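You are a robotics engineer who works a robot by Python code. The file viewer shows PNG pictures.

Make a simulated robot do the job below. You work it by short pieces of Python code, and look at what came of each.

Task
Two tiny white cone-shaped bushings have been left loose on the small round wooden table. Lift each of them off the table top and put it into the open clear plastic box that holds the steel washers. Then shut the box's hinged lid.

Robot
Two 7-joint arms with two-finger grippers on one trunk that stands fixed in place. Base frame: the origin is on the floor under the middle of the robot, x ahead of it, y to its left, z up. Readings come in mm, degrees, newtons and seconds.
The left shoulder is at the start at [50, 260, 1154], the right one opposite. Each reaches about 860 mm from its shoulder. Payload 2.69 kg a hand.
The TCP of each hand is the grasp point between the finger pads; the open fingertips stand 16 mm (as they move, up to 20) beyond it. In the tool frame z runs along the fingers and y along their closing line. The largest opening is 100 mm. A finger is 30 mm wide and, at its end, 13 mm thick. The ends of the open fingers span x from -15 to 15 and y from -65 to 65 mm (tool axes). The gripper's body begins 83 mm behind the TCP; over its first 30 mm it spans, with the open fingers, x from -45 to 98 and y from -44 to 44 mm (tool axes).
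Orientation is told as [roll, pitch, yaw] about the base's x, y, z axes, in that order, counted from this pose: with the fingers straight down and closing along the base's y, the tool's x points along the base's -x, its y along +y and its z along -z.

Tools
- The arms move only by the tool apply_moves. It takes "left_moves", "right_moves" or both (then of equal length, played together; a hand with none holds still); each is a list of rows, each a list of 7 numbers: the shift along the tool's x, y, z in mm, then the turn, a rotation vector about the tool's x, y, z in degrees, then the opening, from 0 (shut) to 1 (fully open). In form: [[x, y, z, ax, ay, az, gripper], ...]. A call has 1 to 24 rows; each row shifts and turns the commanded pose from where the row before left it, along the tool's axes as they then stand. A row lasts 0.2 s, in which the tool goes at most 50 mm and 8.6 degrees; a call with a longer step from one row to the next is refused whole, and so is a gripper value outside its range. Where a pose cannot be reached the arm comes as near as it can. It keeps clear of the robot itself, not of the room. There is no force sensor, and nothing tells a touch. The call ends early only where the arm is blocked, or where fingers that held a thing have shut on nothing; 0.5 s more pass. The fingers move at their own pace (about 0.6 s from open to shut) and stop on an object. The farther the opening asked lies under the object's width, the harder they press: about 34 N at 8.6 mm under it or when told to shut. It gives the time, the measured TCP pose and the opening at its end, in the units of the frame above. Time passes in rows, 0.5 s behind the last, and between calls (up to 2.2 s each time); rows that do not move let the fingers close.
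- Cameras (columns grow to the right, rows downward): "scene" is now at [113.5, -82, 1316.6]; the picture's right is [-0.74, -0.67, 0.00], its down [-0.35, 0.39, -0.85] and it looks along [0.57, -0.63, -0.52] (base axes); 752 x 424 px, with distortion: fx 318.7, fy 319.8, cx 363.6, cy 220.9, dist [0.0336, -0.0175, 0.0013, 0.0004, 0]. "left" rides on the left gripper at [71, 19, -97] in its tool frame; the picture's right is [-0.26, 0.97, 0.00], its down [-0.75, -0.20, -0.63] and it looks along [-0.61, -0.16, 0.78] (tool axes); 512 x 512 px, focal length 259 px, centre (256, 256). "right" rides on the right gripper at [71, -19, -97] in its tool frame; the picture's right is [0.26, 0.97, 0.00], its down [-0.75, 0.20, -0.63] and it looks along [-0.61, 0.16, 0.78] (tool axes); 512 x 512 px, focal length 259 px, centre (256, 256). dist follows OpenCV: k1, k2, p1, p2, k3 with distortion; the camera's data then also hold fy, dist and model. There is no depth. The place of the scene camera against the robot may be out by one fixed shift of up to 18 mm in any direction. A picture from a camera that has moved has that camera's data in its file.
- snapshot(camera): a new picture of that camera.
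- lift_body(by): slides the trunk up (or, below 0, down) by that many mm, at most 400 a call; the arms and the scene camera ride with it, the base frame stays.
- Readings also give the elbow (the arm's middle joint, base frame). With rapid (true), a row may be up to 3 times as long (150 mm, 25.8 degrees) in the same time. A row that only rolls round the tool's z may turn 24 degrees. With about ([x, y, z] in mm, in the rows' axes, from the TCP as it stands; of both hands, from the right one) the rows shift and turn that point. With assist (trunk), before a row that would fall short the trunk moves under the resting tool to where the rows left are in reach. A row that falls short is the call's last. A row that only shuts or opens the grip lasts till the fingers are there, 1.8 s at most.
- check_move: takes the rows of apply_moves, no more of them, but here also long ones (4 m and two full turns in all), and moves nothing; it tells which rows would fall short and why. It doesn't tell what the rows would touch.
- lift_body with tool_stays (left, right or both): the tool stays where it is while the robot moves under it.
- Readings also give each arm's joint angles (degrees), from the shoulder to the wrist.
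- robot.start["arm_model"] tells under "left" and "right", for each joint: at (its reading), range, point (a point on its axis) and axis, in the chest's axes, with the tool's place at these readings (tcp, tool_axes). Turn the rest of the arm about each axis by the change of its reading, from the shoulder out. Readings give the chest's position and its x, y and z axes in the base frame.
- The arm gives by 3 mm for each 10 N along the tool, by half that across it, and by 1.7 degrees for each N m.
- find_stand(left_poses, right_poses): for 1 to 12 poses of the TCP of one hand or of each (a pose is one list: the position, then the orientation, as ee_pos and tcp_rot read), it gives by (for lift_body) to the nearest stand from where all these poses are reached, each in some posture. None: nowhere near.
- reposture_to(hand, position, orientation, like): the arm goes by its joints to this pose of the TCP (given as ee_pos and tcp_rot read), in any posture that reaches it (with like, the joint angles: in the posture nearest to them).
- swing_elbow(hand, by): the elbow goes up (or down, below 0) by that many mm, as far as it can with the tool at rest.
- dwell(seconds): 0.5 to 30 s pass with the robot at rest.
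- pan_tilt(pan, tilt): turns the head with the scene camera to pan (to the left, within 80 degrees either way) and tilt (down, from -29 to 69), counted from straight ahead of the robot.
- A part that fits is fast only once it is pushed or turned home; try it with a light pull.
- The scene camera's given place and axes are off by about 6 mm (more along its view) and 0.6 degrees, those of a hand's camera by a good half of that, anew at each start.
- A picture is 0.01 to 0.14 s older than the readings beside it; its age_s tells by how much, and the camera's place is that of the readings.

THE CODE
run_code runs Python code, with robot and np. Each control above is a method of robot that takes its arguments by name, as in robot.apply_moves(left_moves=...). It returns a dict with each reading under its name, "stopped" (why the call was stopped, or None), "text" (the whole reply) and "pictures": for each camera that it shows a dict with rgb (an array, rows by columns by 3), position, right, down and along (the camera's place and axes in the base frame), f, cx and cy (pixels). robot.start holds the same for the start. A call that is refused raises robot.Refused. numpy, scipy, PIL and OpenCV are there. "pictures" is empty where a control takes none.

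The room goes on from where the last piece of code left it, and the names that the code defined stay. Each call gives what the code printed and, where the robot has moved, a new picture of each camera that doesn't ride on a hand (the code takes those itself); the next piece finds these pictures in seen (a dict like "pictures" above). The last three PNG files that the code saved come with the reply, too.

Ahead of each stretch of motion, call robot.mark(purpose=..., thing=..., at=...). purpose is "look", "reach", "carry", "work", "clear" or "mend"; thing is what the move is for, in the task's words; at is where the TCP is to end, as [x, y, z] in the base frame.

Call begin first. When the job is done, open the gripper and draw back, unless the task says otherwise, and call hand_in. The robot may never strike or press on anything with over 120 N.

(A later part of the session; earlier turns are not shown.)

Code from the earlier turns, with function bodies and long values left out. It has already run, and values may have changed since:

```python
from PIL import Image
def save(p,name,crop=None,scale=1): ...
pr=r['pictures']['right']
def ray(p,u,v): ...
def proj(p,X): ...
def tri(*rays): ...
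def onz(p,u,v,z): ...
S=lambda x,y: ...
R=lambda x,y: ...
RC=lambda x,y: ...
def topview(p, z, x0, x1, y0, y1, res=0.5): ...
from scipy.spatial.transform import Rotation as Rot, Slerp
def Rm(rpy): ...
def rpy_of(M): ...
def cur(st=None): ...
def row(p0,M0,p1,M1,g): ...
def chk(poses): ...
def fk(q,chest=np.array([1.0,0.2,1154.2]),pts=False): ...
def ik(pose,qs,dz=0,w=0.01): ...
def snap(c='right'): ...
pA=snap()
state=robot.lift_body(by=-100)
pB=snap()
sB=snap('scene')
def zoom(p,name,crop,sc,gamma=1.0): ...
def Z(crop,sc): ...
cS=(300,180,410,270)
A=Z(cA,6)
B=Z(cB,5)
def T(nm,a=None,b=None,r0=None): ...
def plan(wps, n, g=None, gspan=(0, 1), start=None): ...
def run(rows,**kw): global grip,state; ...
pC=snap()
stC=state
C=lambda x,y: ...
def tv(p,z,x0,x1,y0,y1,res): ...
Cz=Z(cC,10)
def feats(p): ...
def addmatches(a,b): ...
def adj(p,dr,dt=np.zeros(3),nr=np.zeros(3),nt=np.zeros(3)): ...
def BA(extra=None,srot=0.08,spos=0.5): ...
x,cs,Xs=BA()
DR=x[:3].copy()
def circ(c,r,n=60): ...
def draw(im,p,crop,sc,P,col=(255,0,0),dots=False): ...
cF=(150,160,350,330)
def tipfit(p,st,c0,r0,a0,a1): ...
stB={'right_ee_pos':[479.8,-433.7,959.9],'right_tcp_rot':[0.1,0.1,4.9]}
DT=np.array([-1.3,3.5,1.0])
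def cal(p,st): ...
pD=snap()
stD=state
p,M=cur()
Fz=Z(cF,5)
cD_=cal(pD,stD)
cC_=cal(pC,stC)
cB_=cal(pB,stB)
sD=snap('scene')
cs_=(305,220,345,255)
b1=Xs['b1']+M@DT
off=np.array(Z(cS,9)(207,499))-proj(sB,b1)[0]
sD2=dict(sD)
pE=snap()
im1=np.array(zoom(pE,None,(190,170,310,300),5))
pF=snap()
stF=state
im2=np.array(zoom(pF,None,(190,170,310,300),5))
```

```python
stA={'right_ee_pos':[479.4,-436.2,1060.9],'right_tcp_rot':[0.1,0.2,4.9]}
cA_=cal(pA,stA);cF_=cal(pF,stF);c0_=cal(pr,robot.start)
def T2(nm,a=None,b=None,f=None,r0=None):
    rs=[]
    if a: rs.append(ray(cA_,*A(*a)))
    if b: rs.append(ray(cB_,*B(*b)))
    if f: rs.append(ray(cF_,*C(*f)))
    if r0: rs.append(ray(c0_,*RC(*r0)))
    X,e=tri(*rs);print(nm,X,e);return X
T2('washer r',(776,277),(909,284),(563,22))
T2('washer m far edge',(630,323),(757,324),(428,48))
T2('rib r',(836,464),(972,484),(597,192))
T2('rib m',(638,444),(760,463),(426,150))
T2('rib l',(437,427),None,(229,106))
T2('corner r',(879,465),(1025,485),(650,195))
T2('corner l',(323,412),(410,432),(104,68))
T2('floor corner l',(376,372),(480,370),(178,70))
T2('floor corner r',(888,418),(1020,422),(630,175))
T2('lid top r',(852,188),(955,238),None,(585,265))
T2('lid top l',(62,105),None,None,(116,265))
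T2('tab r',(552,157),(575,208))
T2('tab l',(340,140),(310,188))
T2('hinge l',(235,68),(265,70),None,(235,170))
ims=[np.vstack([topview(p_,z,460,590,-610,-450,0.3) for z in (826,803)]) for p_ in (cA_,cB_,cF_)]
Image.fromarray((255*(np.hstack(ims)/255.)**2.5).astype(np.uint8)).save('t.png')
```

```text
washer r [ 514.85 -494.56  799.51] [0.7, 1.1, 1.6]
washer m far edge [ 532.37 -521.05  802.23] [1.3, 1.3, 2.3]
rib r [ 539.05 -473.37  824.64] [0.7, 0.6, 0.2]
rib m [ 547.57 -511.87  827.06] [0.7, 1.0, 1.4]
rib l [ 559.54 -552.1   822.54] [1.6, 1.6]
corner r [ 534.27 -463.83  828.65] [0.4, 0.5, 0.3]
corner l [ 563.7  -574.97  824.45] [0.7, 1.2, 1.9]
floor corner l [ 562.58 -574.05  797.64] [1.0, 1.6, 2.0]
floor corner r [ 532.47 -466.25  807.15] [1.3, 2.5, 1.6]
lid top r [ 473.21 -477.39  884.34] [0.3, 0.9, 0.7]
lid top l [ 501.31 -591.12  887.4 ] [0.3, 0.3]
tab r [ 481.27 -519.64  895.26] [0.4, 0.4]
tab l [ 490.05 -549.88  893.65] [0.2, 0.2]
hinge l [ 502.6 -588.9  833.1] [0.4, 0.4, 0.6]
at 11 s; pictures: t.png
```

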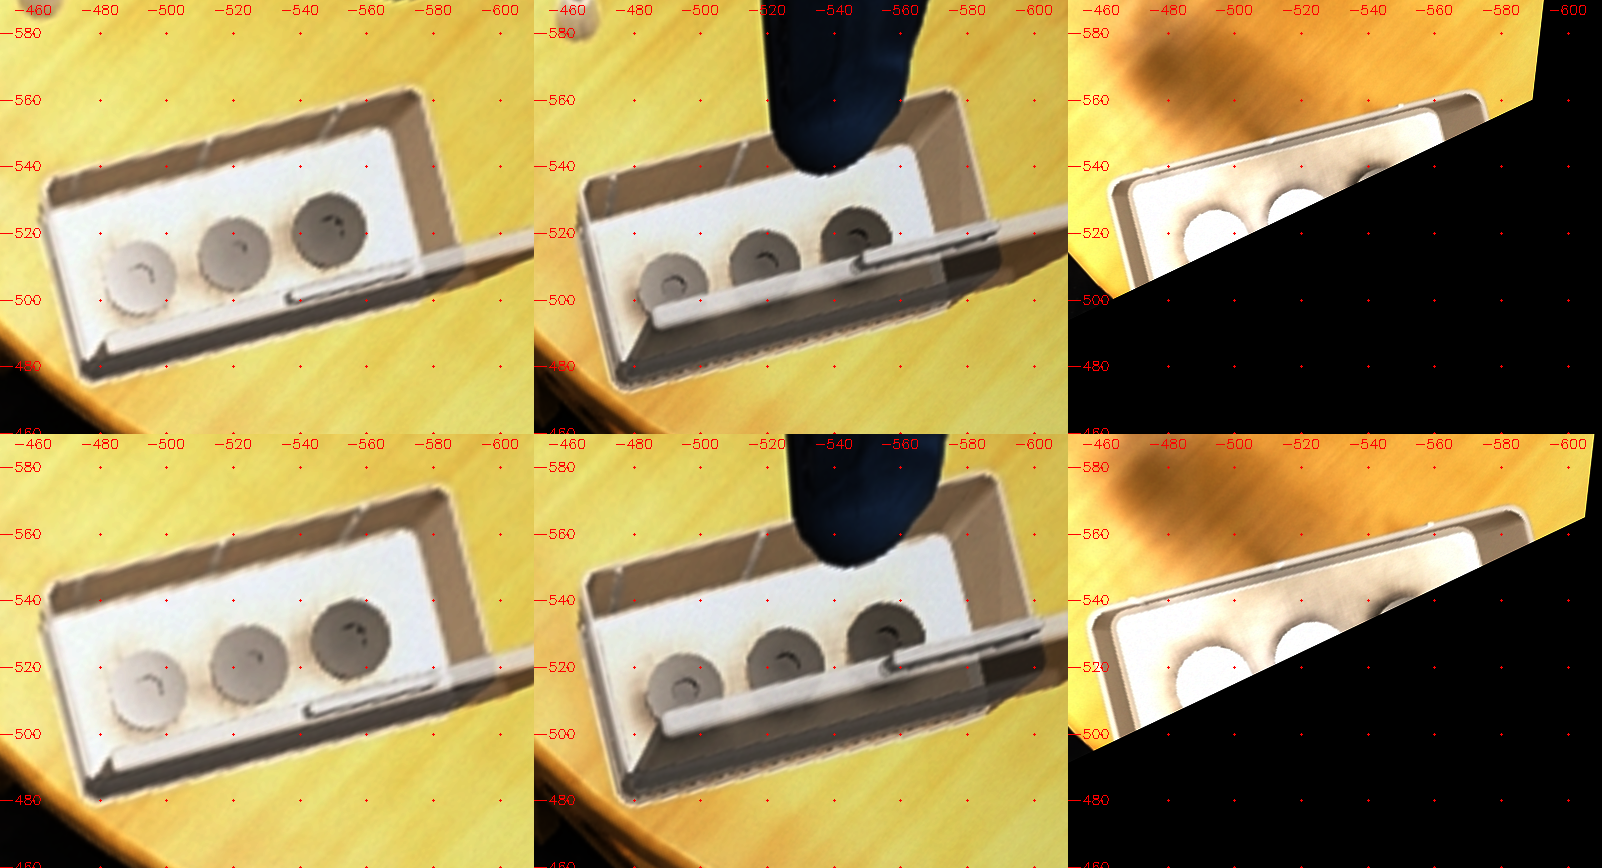

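```python
robot.mark(purpose='carry',thing='first white bushing',at=[535,-538,817])
run(plan([[533,-538,856,0,-3,13.8]],6))
pG=snap();stG=state;cG_=cal(pG,stG)
cg=(130,60,400,300)
im=np.array(zoom(pG,None,cg,4,2.0))
u_=np.array([np.cos(np.radians(13.8)),np.sin(np.radians(13.8)),0]);v_=np.array([-u_[1],u_[0],0])
for w in ((515,-495),(522,-525),(529.5,-555)): draw(im,cG_,cg,4,circ([*w,801],11.5))
p,M=cur()
draw(im,cG_,cg,4,circ(p+M@[-2.7,0,p[2]-796],7.8),(0,160,0))
draw(im,cG_,cg,4,np.array([[476,-477.5,826],[536,-463,826],[564,-577,826],[504,-592,826]]),(0,0,255))
Image.fromarray(im).save('g.png')
zoom(snap('scene'),'s.png',(300,130,440,270),7)
```

```text
t 13.0 pos [532.1, -539.7, 852.9] rot [0.3, -3.1, 14.0] w 10.8 stopped None q [83.9, 65.9, -80.1, 71.7, 86.9, -90.4, -8.5]
at 13 s; pictures: scene, g.png, s.png
```

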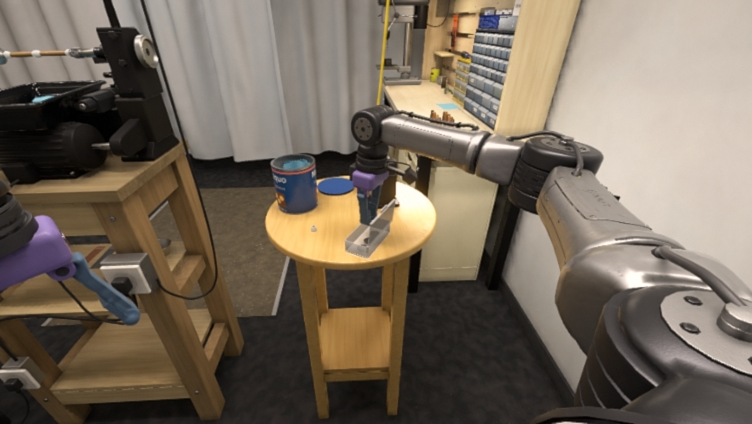

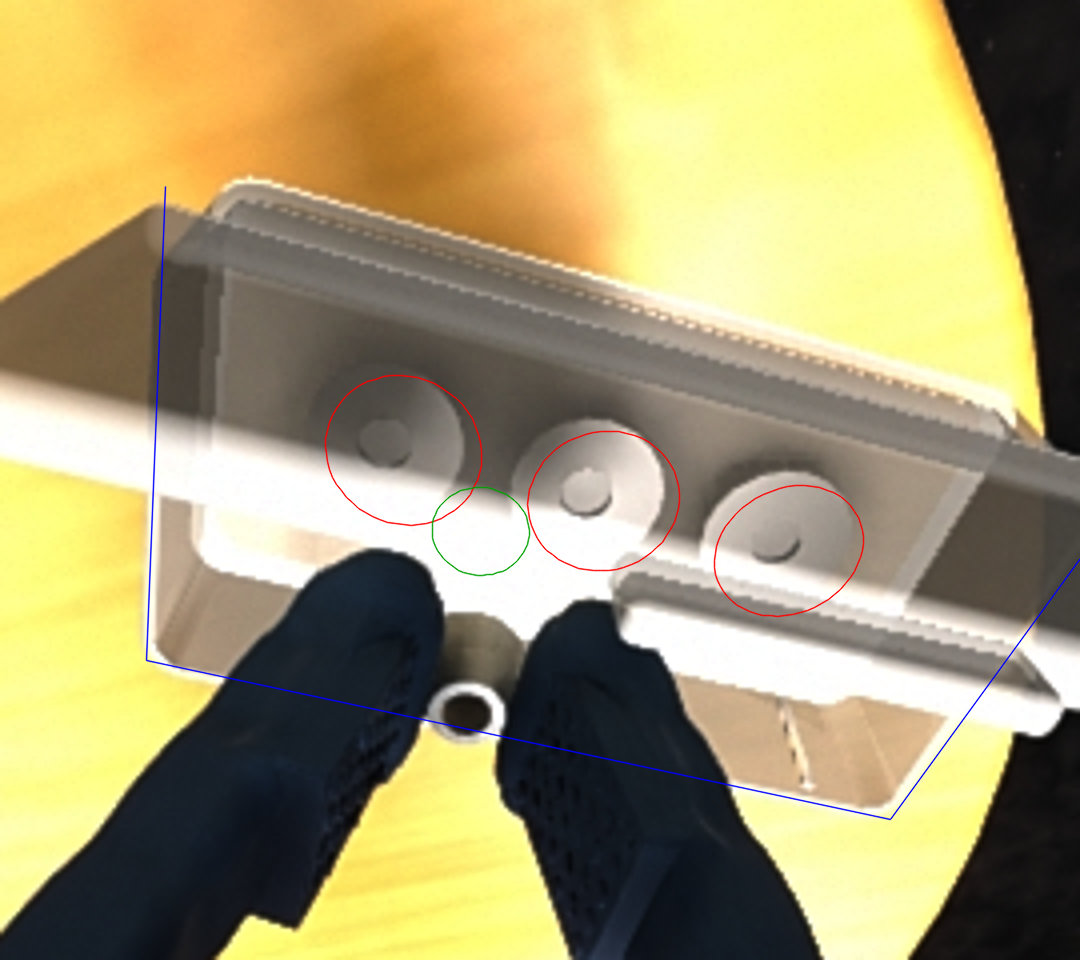

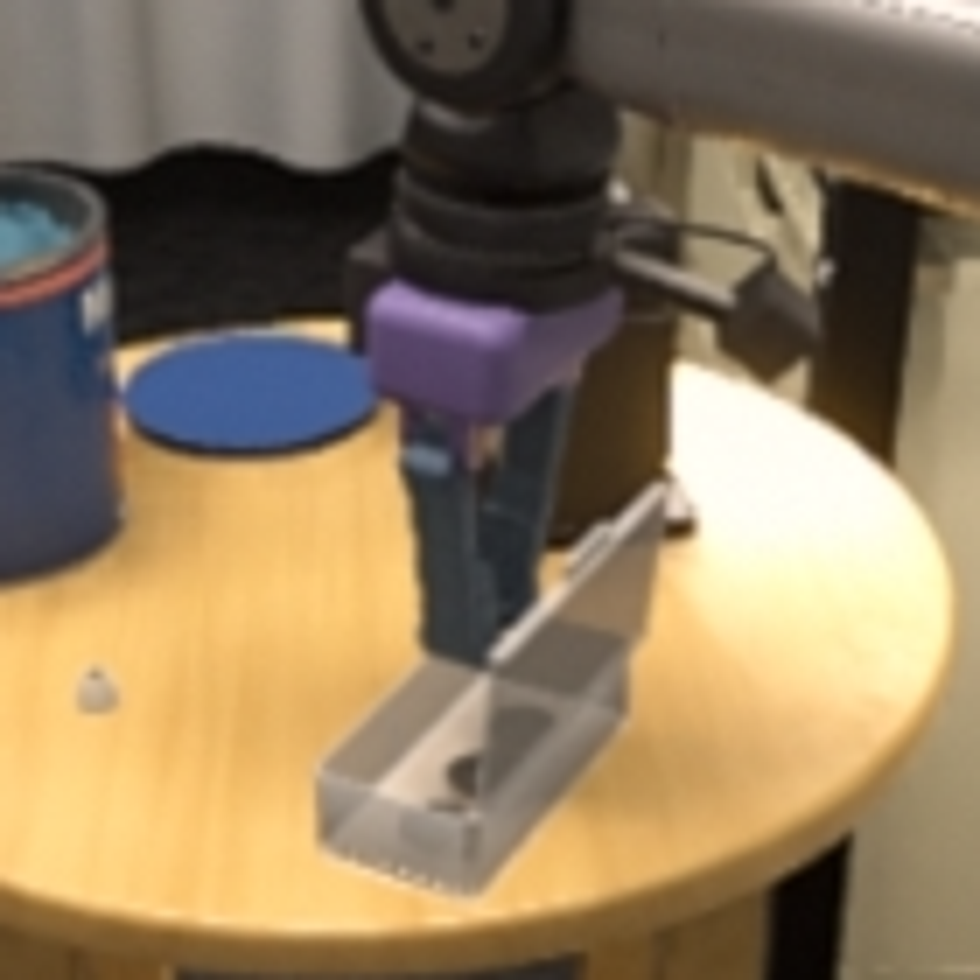

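```python
G=Z(cg,4)
for g,b,a in (((777,540),(909,284),(776,277)),((586,492),(744,266),(626,262)),((384,442),(577,252),(472,246))):
    print(tri(ray(cG_,*G(*g)),ray(cB_,*B(*b)),ray(cA_,*A(*a))))
print(tri(ray(cG_,*G(777,540)),ray(cF_,*C(563,22))))
print('floor l',tri(ray(cG_,*G(203,562)),ray(cF_,*C(180,72))))
print('corner l',tri(ray(cG_,*G(157,660)),ray(cF_,*C(104,68))))
print('corner r',tri(ray(cG_,*G(888,808)),ray(cF_,*C(650,195))))
print('rib r',tri(ray(cG_,*G(808,790)),ray(cF_,*C(597,192))))
print('tab',tri(ray(cG_,*G(1060,708)),ray(cB_,*B(575,208))),tri(ray(cG_,*G(615,595)),ray(cB_,*B(310,188))))
print('hinge l',tri(ray(cG_,*G(155,204)),ray(cB_,*B(265,70))))
ims=[topview(cG_,z,460,590,-610,-450,0.3) for z in (826,799)]
Image.fromarray((255*(np.hstack(ims)/255.)**2.5).astype(np.uint8)).save('t.png')
```

```text
(array([ 515.49, -495.71,  796.62]), [0.1, 0.6, 0.6])
(array([ 523.41, -526.71,  795.96]), [0.2, 0.6, 0.7])
(array([ 531.26, -557.66,  796.24]), [0.2, 0.5, 0.7])
(array([ 515.67, -493.65,  793.75]), [1.0, 1.0])
floor l (array([ 563.97, -574.29,  794.78]), [1.8, 1.8])
corner l (array([ 564.23, -574.95,  823.09]), [1.4, 1.4])
corner r (array([ 534.94, -462.9 ,  824.13]), [0.7, 0.7])
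rib r (array([ 540.1 , -473.62,  820.44]), [1.2, 1.2])
tab (array([ 482.67, -520.97,  892.63]), [0.5, 0.5]) (array([ 490.52, -550.88,  892.14]), [0.1, 0.1])
hinge l (array([ 504.86, -592.18,  828.03]), [0.5, 0.5])
at 13 s; pictures: t.png
```

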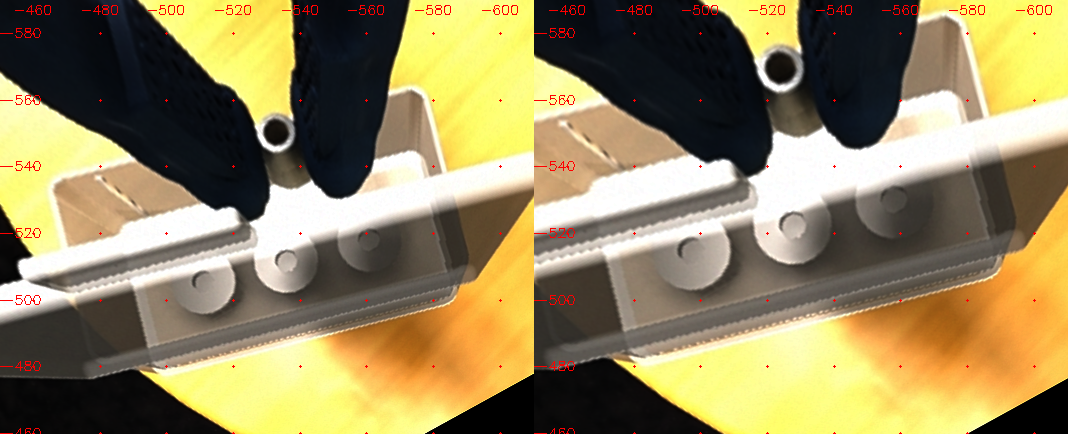

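```python
L_=[(pr,robot.start),(pA,stA),(pB,stB),(pC,stC),(pD,stD),(pF,stF),(pG,stG)]
def camM(p_): return np.stack([p_['right'],p_['down'],p_['along']],1)
offs=np.array([camM(p_).T@(cur(st)[0]-p_['position']) for p_,st in L_]);print(offs)
Rct=Rot.from_matrix([camM(p_).T@cur(st)[1] for p_,st in L_]).mean().as_matrix()
def est(p_=None):
    p_=p_ or snap(); pp,M=cur()
    p2=p_['position']+camM(p_)@offs.mean(0);M2=Rot.from_matrix(camM(p_)@Rct).as_matrix()
    return 0.7*p2+0.3*pp,Rot.from_matrix([M,M2,M2]).mean().as_matrix()
e=est();print(e[0],rpy_of(e[1]))
run(plan([[535.5,-540.4,816,0,-3,13.8]],5,start=e))
pH=snap();stH=state;e=est(pH);print(e[0],rpy_of(e[1]))
save(pH,'h.png',None,2)
zoom(snap('scene'),'s.png',(300,130,440,270),7)
```

```text
[[ -1.17  -3.91 123.07]
 [ -1.21  -4.23 121.62]
 [  1.36  -4.45 123.38]
 [ -1.2   -4.14 123.24]
 [ -1.21  -3.05 122.43]
 [ -2.52  -2.39 122.7 ]
 [ -0.05  -5.47 122.8 ]]
[ 533.04 -539.81  853.65] [ 0.17 -2.99 14.03]
t 14.4 pos [534.2, -540.7, 816.6] rot [0.3, -3.1, 14.0] w 10.8 stopped None q [79.9, 65.2, -80.5, 70.4, 86.6, -86.0, -9.1]
[ 535.06 -540.47  817.63] [ 0.24 -3.08 14.  ]
at 14 s; pictures: scene, h.png, s.png
```

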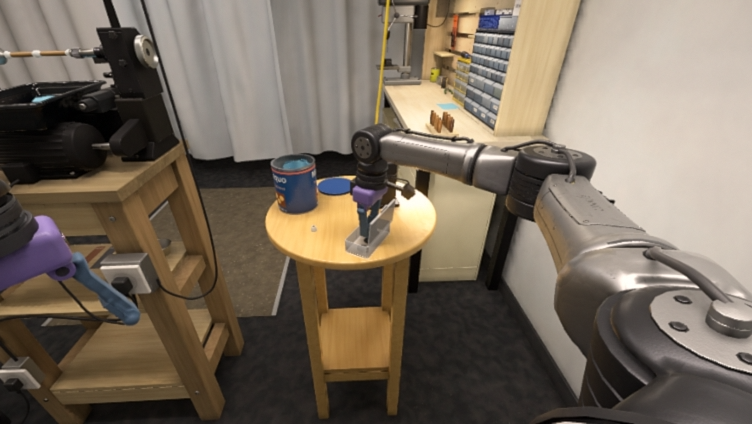

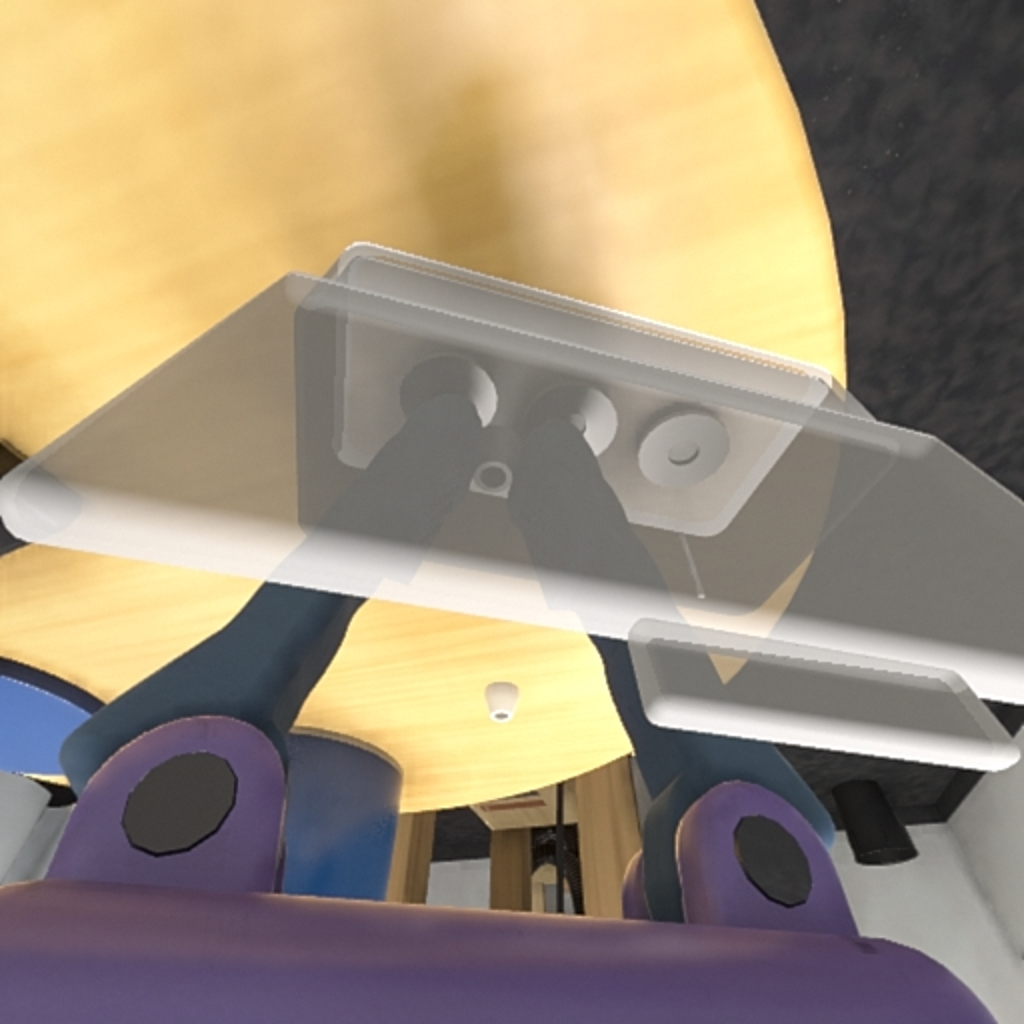

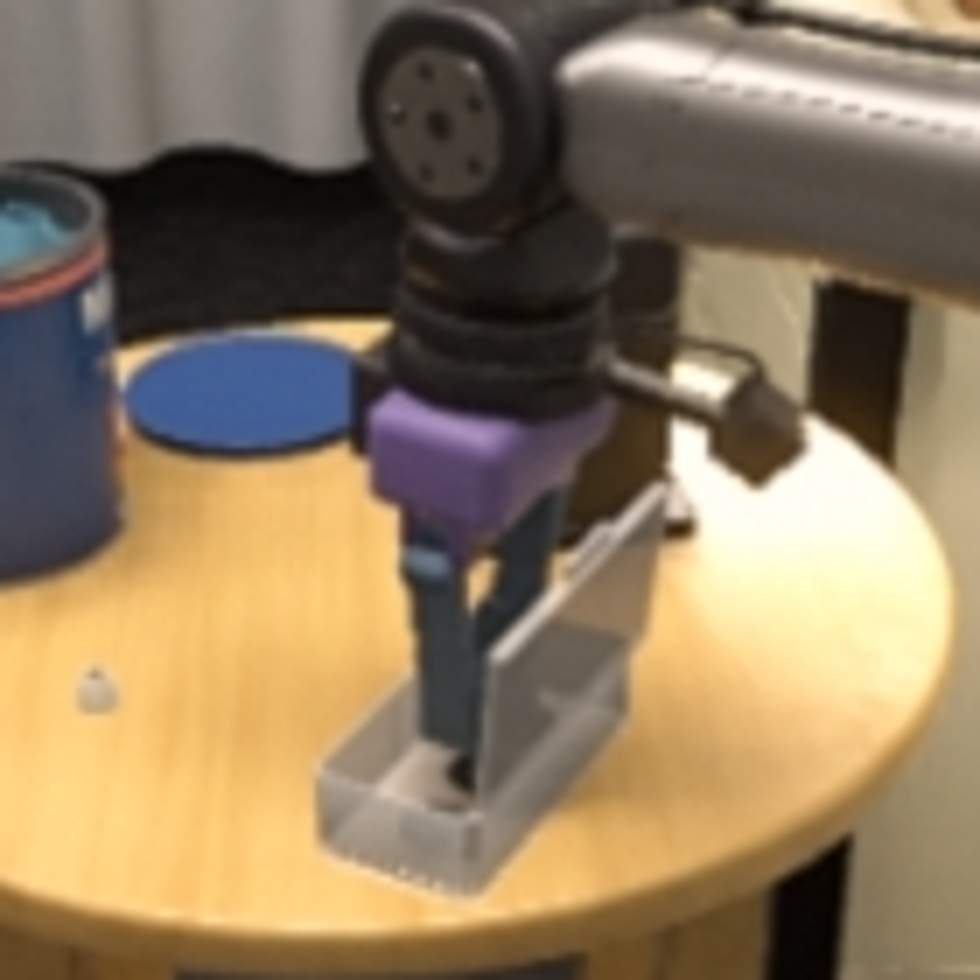

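```python
rows=[[0,0,1,0,0,0,0.14],[0,0,0,0,0,0,0.20]]
grip=0.20
e1=(e[0]+e[1]@[0,0,1],e[1])
rows2=plan([[533.5,-540.6,850,0,-3,13.8],[560,-527,868,0,-4,12],[635,-485,862,0,-6,7],[652,-475,836,0,-6,6]],12,g=0.30,gspan=(0.5,0.7),start=e1)
c=robot.check_move(right_moves=rows+rows2+[[0,0,25,0,0,0,0.3]])['text'];print(c)
assert 'every row' in c
robot.mark(purpose='clear',thing='first white bushing',at=[535,-540,816])
run(rows)
pI=snap()
robot.mark(purpose='reach',thing='second white bushing',at=[654,-475,812])
run(rows2)
pJ=snap();stJ=state;e=est(pJ);print(e[0],rpy_of(e[1]))
zoom(pI,'i.png',(150,130,400,320),4)
zoom(pJ,'j.png',cF,5)
zoom(snap('scene'),'s.png',(280,140,420,270),7)
```

```text
every row is in reach
t 15.2 pos [534.4, -540.1, 816.9] rot [0.1, -2.9, 13.5] w 19.7 stopped None q [79.7, 65.2, -80.4, 70.5, 86.5, -85.8, -8.7]
t 18.2 pos [652.1, -476.8, 833.2] rot [-0.4, -6.1, 6.0] w 30.6 stopped None q [84.5, 41.2, -79.6, 42.7, 82.4, -85.5, -5.0]
[ 652.73 -476.24  832.99] [-0.37 -6.09  5.99]
at 18 s; pictures: scene, i.png, j.png, s.png
```

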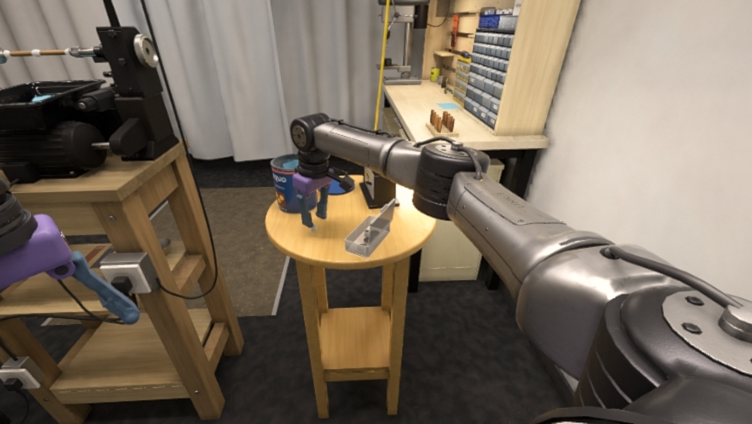

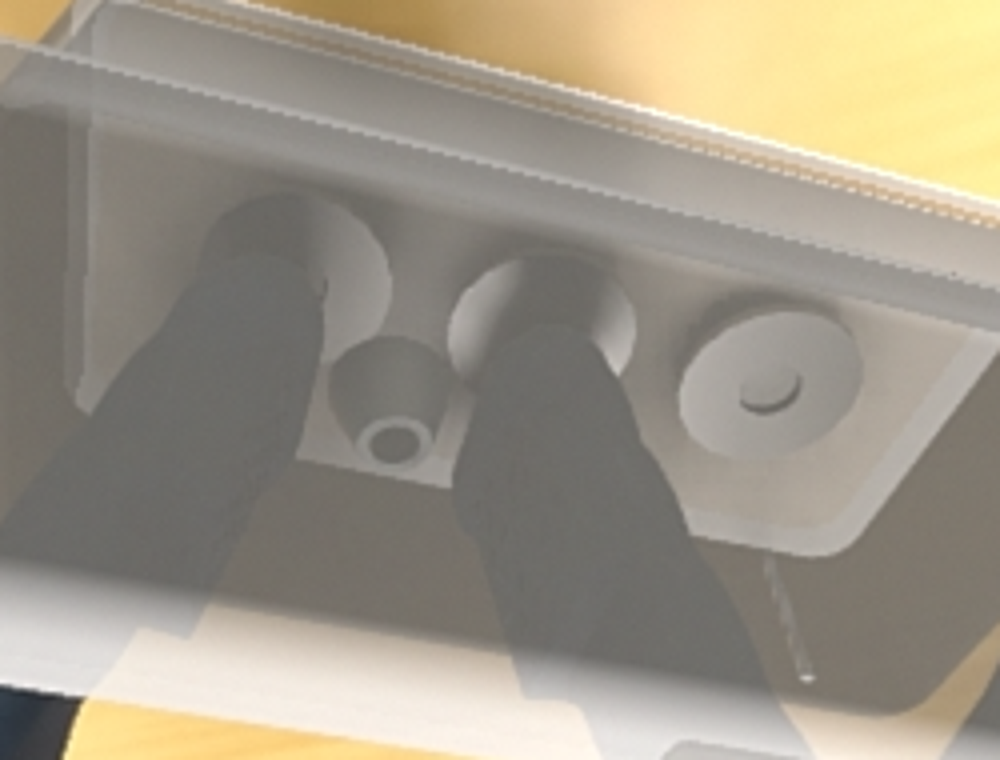

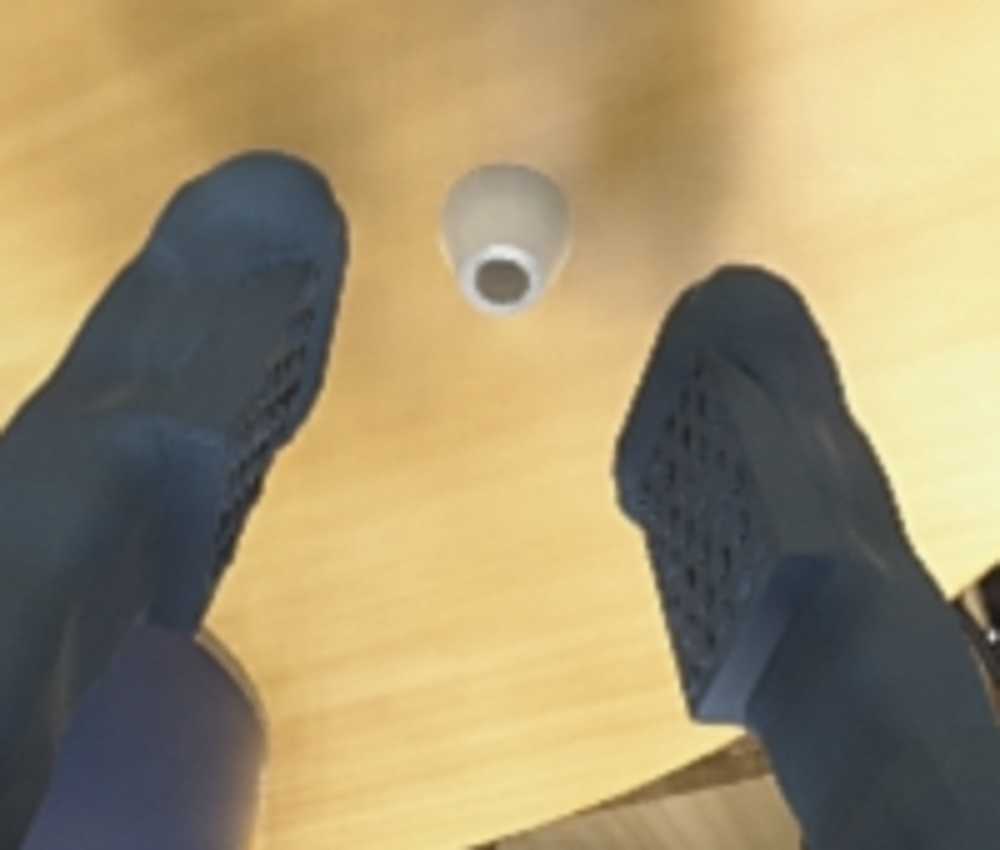

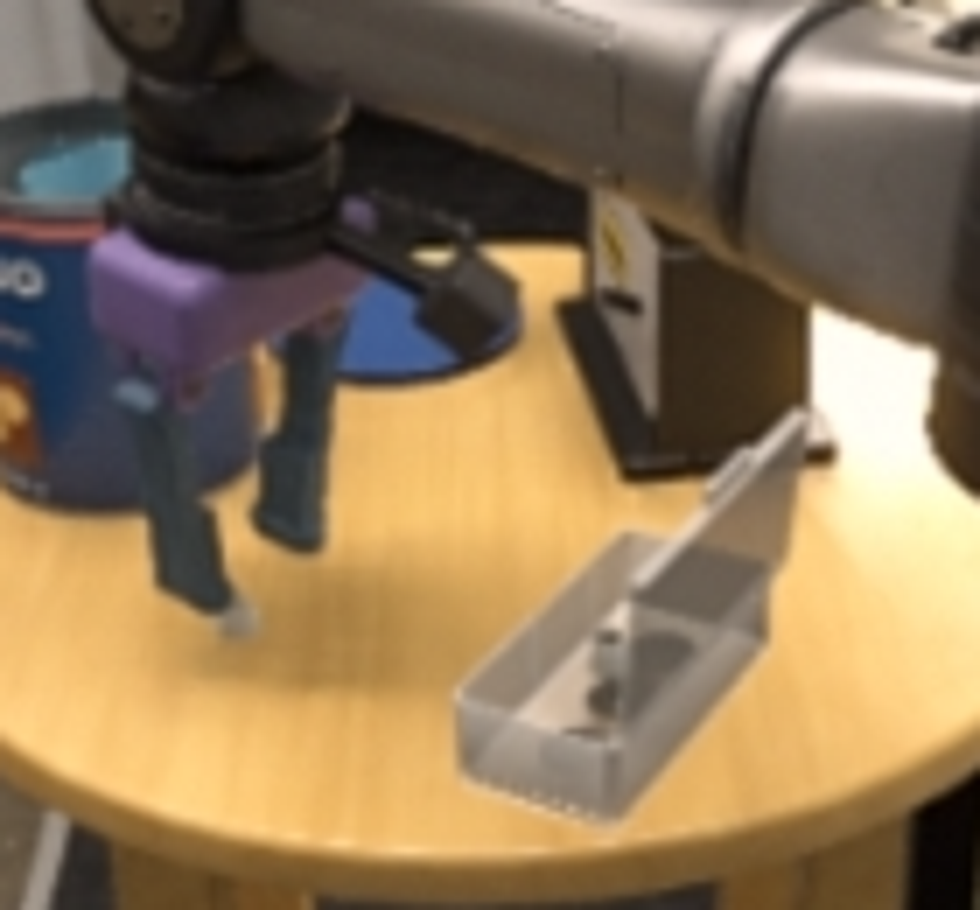

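```python
cJ_=cal(pJ,stJ)
b2=onz(cJ_,*Fz(502,281),803.5);print(b2,tri(ray(cJ_,*Fz(502,281)),ray(cD_,*Fz(241,652))),tri(ray(cJ_,*Fz(502,281)),ray(cal(pH,stH),*C(502,715.5))))
Mg=Rm([0,-6,6]); tg=b2-Mg@np.array([-2.0,0,11]); tg[2]=812.0; print(tg)
assert np.linalg.norm(tg[:2]-[654,-475])<4
robot.mark(purpose='reach',thing='second white bushing',at=[float(v) for v in tg])
run(plan([[*tg,0,-6,6]],4,start=e)+[[0,0,0,0,0,0,0.22],[0,0,0,0,0,0,0.14],[0,0,0,0,0,0,0.06]])
pK=snap();e=est(pK);print(e[0]);zg=e[0][2]
im1=np.array(zoom(pK,None,(190,170,310,300),5))
Image.fromarray(im1).save('k.png')
```

```text
[ 657.85 -474.35  803.5 ] (array([ 659.12, -473.8 ,  801.79]), [0.2, 0.2]) (array([ 657.46, -474.28,  803.87]), [0.2, 0.2])
[ 654.73 -474.68  812.  ]
t 20.4 pos [653.7, -472.7, 814.9] rot [0.1, -5.7, 5.5] w 8.7 stopped None q [82.7, 40.1, -79.2, 40.9, 82.3, -84.0, -5.3]
[ 654.09 -472.42  814.67]
at 20 s; pictures: scene, k.png
```

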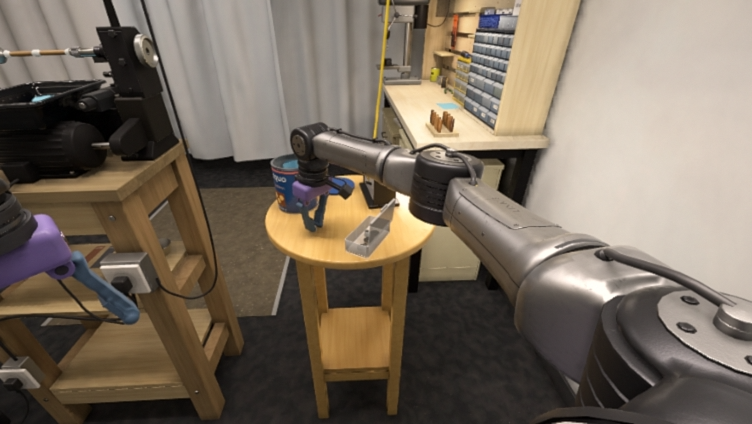

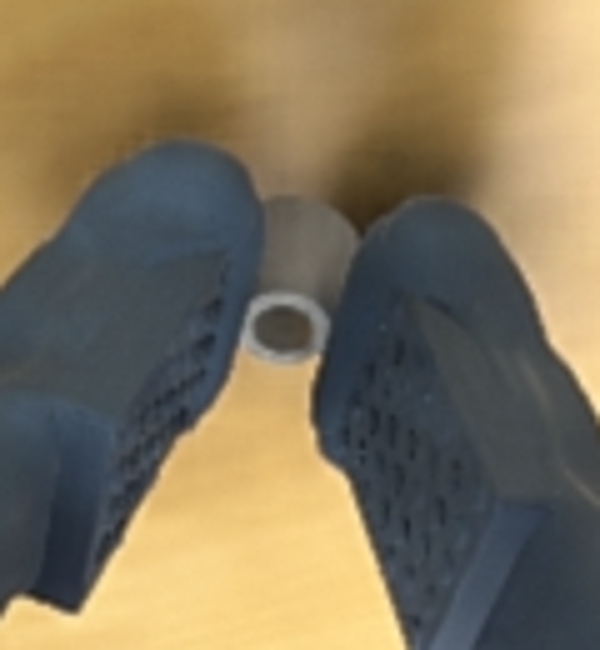

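```python
robot.mark(purpose='carry',thing='second white bushing',at=[527,-508,819])
run(plan([[651,-474,835,0,-6,6],[625,-481,862,0,-5,8]],5,start=e))
pL=snap();e=est(pL);print(e[0])
im2=np.array(zoom(pL,None,(190,170,310,300),5))
if state['right_gripper_width']>7.8:
    run(plan([[526,-507.5,860,0,-4,13.8]],6,start=e))
pM=snap();stM=state;e=est(pM);print(e[0]);cM_=cal(pM,stM)
Image.fromarray(np.hstack([im1,im2])).save('k.png')
cg=(90,60,360,300)
im=np.array(zoom(pM,None,cg,4,2.0))
for w in ((515.5,-495.7),(523.4,-526.7),(531.3,-557.7)): draw(im,cM_,cg,4,circ([*w,796],12))
p,M=e
draw(im,cM_,cg,4,circ(p+M@[-2,0,p[2]-795],7.8),(0,160,0))
draw(im,cM_,cg,4,np.array([[478,-477.5,824],[537,-463,824],[565.5,-577,824],[506,-592,824]]),(0,0,255))
Image.fromarray(im).save('g.png')
```

```text
t 21.9 pos [624.8, -481.0, 862.0] rot [-0.2, -5.2, 8.3] w 8.7 stopped None q [85.9, 47.7, -79.0, 53.1, 83.2, -89.3, -3.4]
[ 625.   -482.    861.41]
t 23.5 pos [525.7, -507.6, 862.2] rot [0.3, -4.1, 13.6] w 8.7 stopped None q [81.3, 67.1, -76.2, 79.3, 86.0, -90.9, -1.9]
[ 525.28 -508.13  861.93]
at 24 s; pictures: scene, k.png, g.png
```

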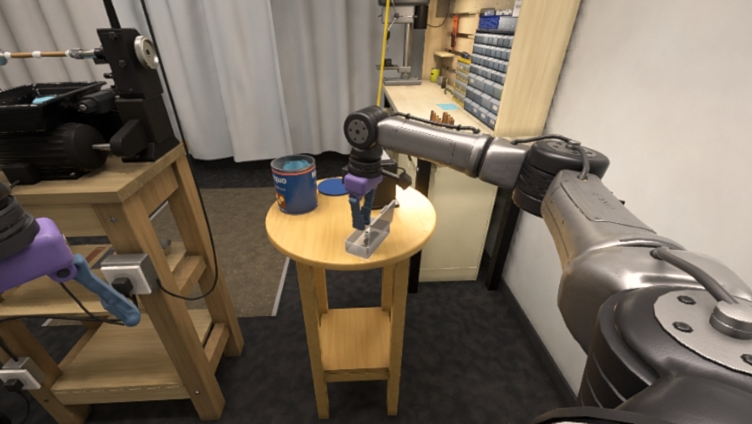

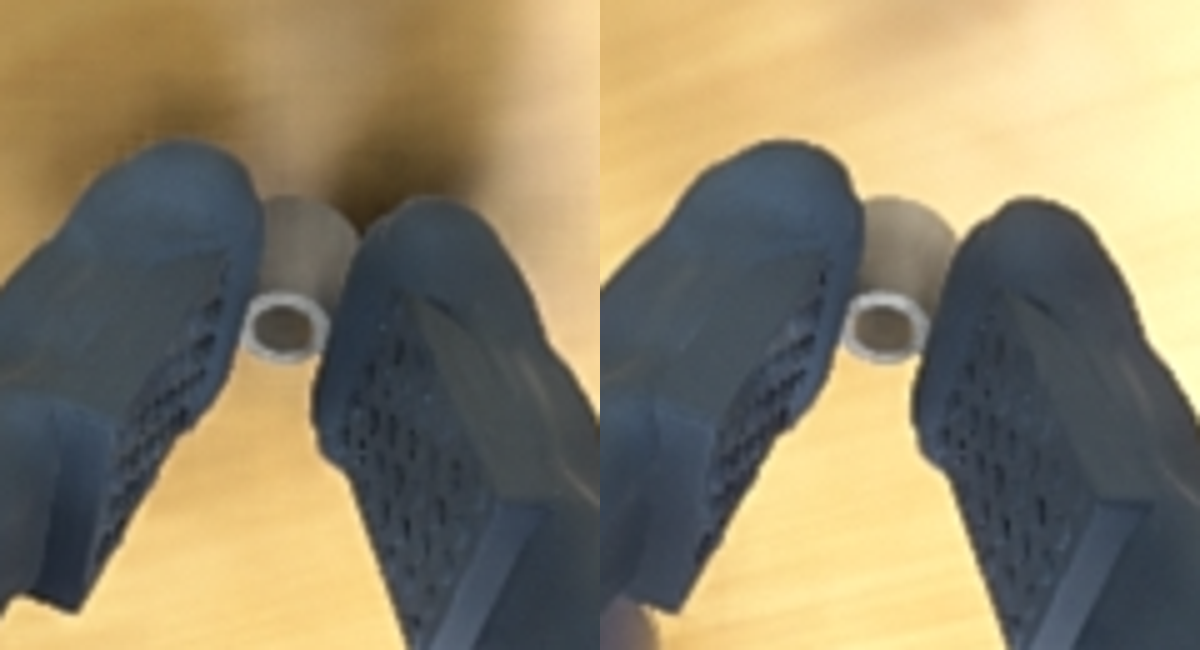

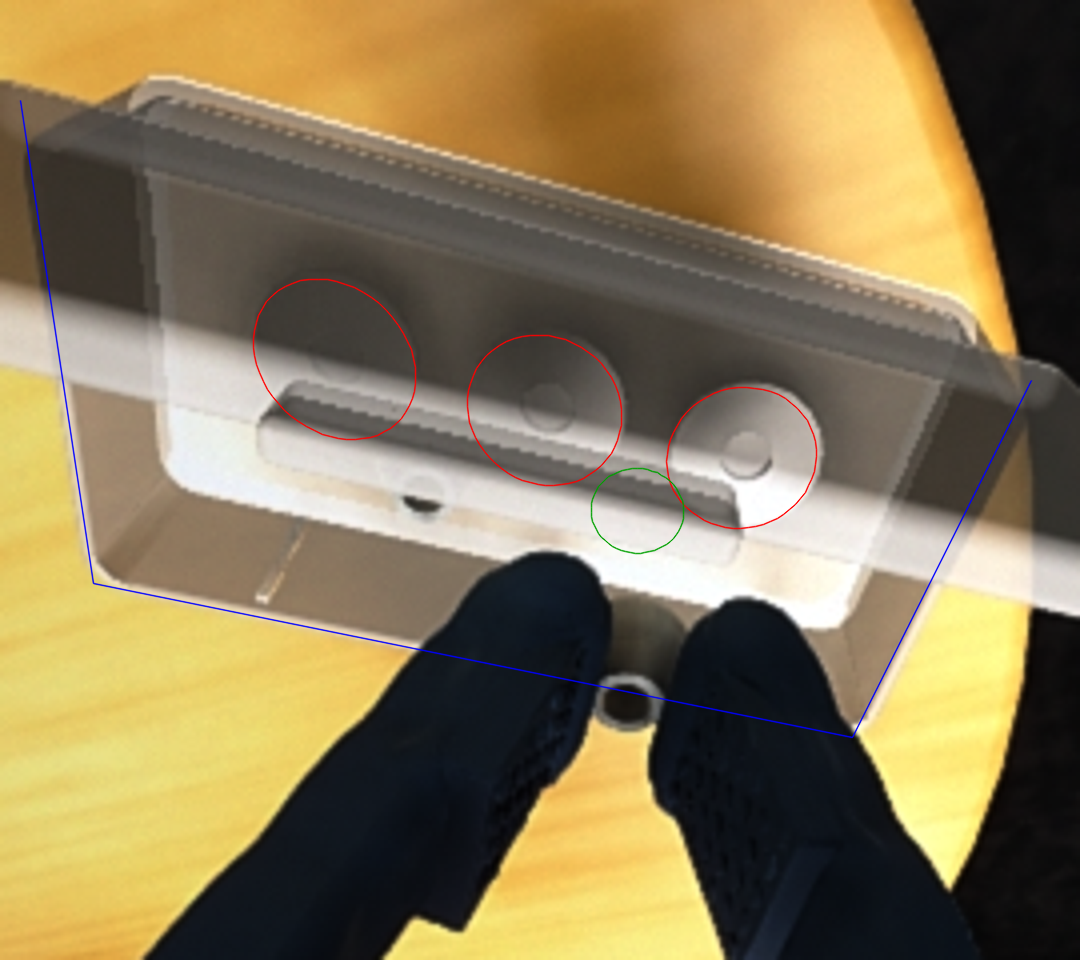

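```python
e=(e[0]-[0,0,0.9],e[1])
run(plan([[527.8,-508.5,819,0,-4,13.8]],5,start=e))
pN=snap();e=est(pN);print(e[0])
assert state['stopped'] is None and abs(e[0][2]-819)<3.5
robot.mark(purpose='clear',thing='second white bushing',at=[528,-508,819])
run([[0,0,0,0,0,0,0.12],[0,0,0,0,0,0,0.17]])
pO=snap();stO=state;e=est(pO)
save(pO,'o.png',None,2)
cH_=cal(pH,stH)
def loc(X): 
    d=np.array(X)-[523.4,-526.7,0];return np.array([d@u_,d@v_,d[2]])
for nm,rs in (('hinge l',[ray(cH_,*C(289,272)),ray(cB_,*B(265,70)),ray(c0_,*RC(235,170))]),
              ('tab l',[ray(cH_,*C(650,712)),ray(cB_,*B(310,188))]),
              ('tab r',[ray(cH_,*C(1018,755)),ray(cB_,*B(575,208))]),
              ('top l',[ray(cH_,*C(2,505)),ray(cA_,*A(62,105)),ray(c0_,*RC(116,265))])):
    X,er=tri(*rs);print(nm,X,loc(X),er)
```

```text
t 25.1 pos [526.9, -507.9, 818.7] rot [-0.3, -3.8, 13.9] w 8.7 stopped None q [80.1, 66.7, -81.3, 78.8, 86.1, -85.0, -2.2]
[ 527.41 -506.81  818.86]
t 25.7 pos [526.9, -508.2, 818.4] rot [-0.4, -3.8, 13.9] w 17.3 stopped None q [80.1, 66.8, -81.3, 78.8, 86.0, -85.0, -2.2]
hinge l [ 503.67 -590.22  830.92] [-34.31 -56.98 830.92] [0.5, 0.6, 0.9]
tab l [ 489.74 -549.78  894.38] [-38.19 -14.39 894.38] [0.2, 0.2]
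tab r [ 482.   -520.56  893.84] [-38.74  15.84 893.84] [0.3, 0.3]
top l [ 502.13 -592.14  885.64] [-36.27 -58.48 885.64] [0.3, 0.3, 0.6]
at 26 s; pictures: scene, o.png
```

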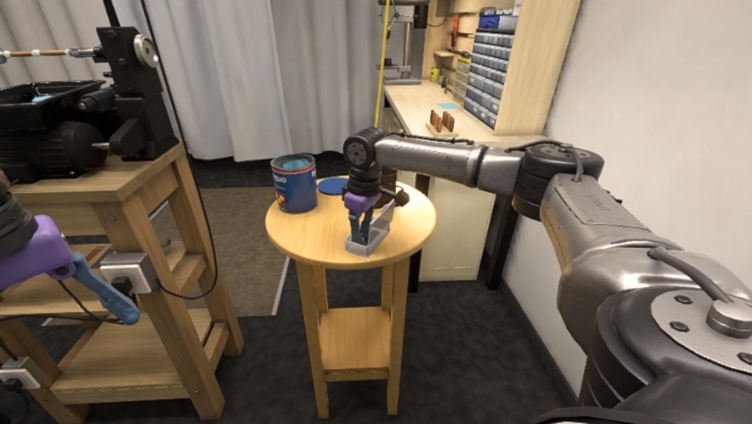

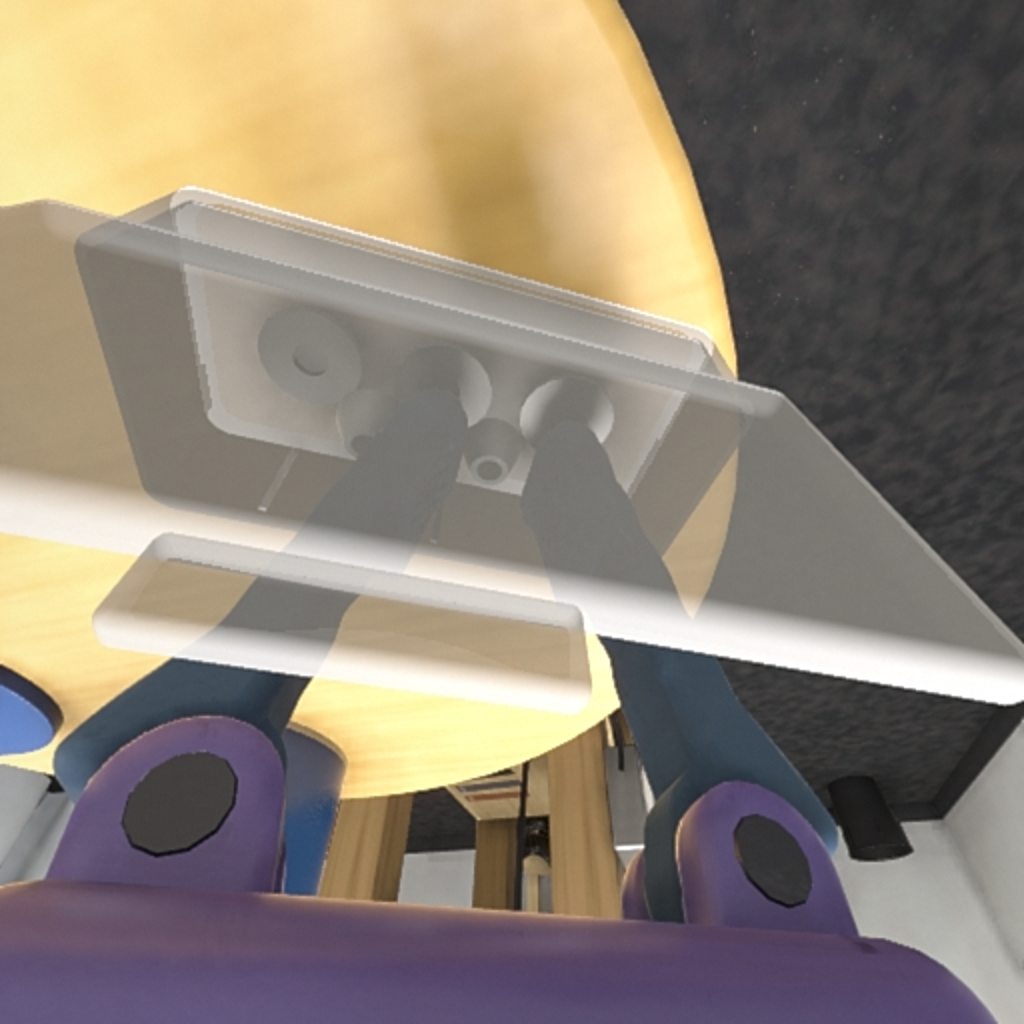

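```python
def W(u,v,z): return np.array([523.4,-526.7,0])+u*u_+v*v_+np.array([0,0,z])
print(loc(e[0]))
wps=[[*W(5,17,860),0,-4,13.8],[*W(-3,12,912),0,-6,13.8],[*W(-38,5,930),0,-8,13.8],[*W(-66,0,916),0,-10,13.8],[*W(-66,0,888),0,-10,13.8]]
rows=plan(wps,13,g=0.0,gspan=(0.4,0.55),start=e)
p,M=e
for r_ in rows:
    p=p+M@r_[:3];M=M@Rot.from_rotvec(r_[3:6],degrees=True).as_matrix();print(loc(p+M@[15,0,20]),loc(p+M@[-15,0,20]),round(r_[6],2))
c=robot.check_move(right_moves=rows)['text'];print(c);assert 'every row' in c
robot.mark(purpose='reach',thing="box's hinged lid",at=[float(v) for v in W(-66,0,888)])
run(rows)
pP=snap();stP=state;e=est(pP);print(loc(e[0]))
save(pP,'p.png',None,2)
zoom(snap('scene'),'s.png',(300,130,440,270),7)
```

```text
[  8.5   18.1  818.55]
[ -5.54  17.95 804.18] [ 24.4   18.04 806.19] 0.17
[ -6.35  17.8  815.32] [ 23.58  17.85 817.34] 0.17
[ -7.65  17.36 829.95] [ 22.28  17.37 832.01] 0.17
[ -9.37  16.58 847.37] [ 20.55  16.58 849.52] 0.17
[-11.31  15.08 867.86] [ 18.58  15.08 870.36] 0.17
[-14.42  12.82 886.35] [ 15.43  12.82 889.34] 0.1
[-24.05   9.77 898.95] [  5.74   9.77 902.42] 0.01
[-43.77   6.16 907.4 ] [-14.03   6.16 911.38] 0.0
[-62.06   2.76 905.53] [-32.42   2.76 910.15] 0.0
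[-76.34   0.17 896.54] [-46.79   0.17 901.71] 0.0
[-77.3   -0.   885.94] [-47.75  -0.   891.14] 0.0
[-77.3   -0.   873.83] [-47.75  -0.   879.04] 0.0
[-77.3  -0.  865.7] [-47.75  -0.   870.91] 0.0
every row is in reach
t 28.8 pos [459.9, -544.6, 888.1] rot [-0.1, -9.7, 13.9] w 0.1 stopped None q [81.9, 83.0, -75.0, 92.7, 90.0, -87.3, -4.4]
[-65.53  -1.61 887.45]
at 29 s; pictures: scene, p.png, s.png
```

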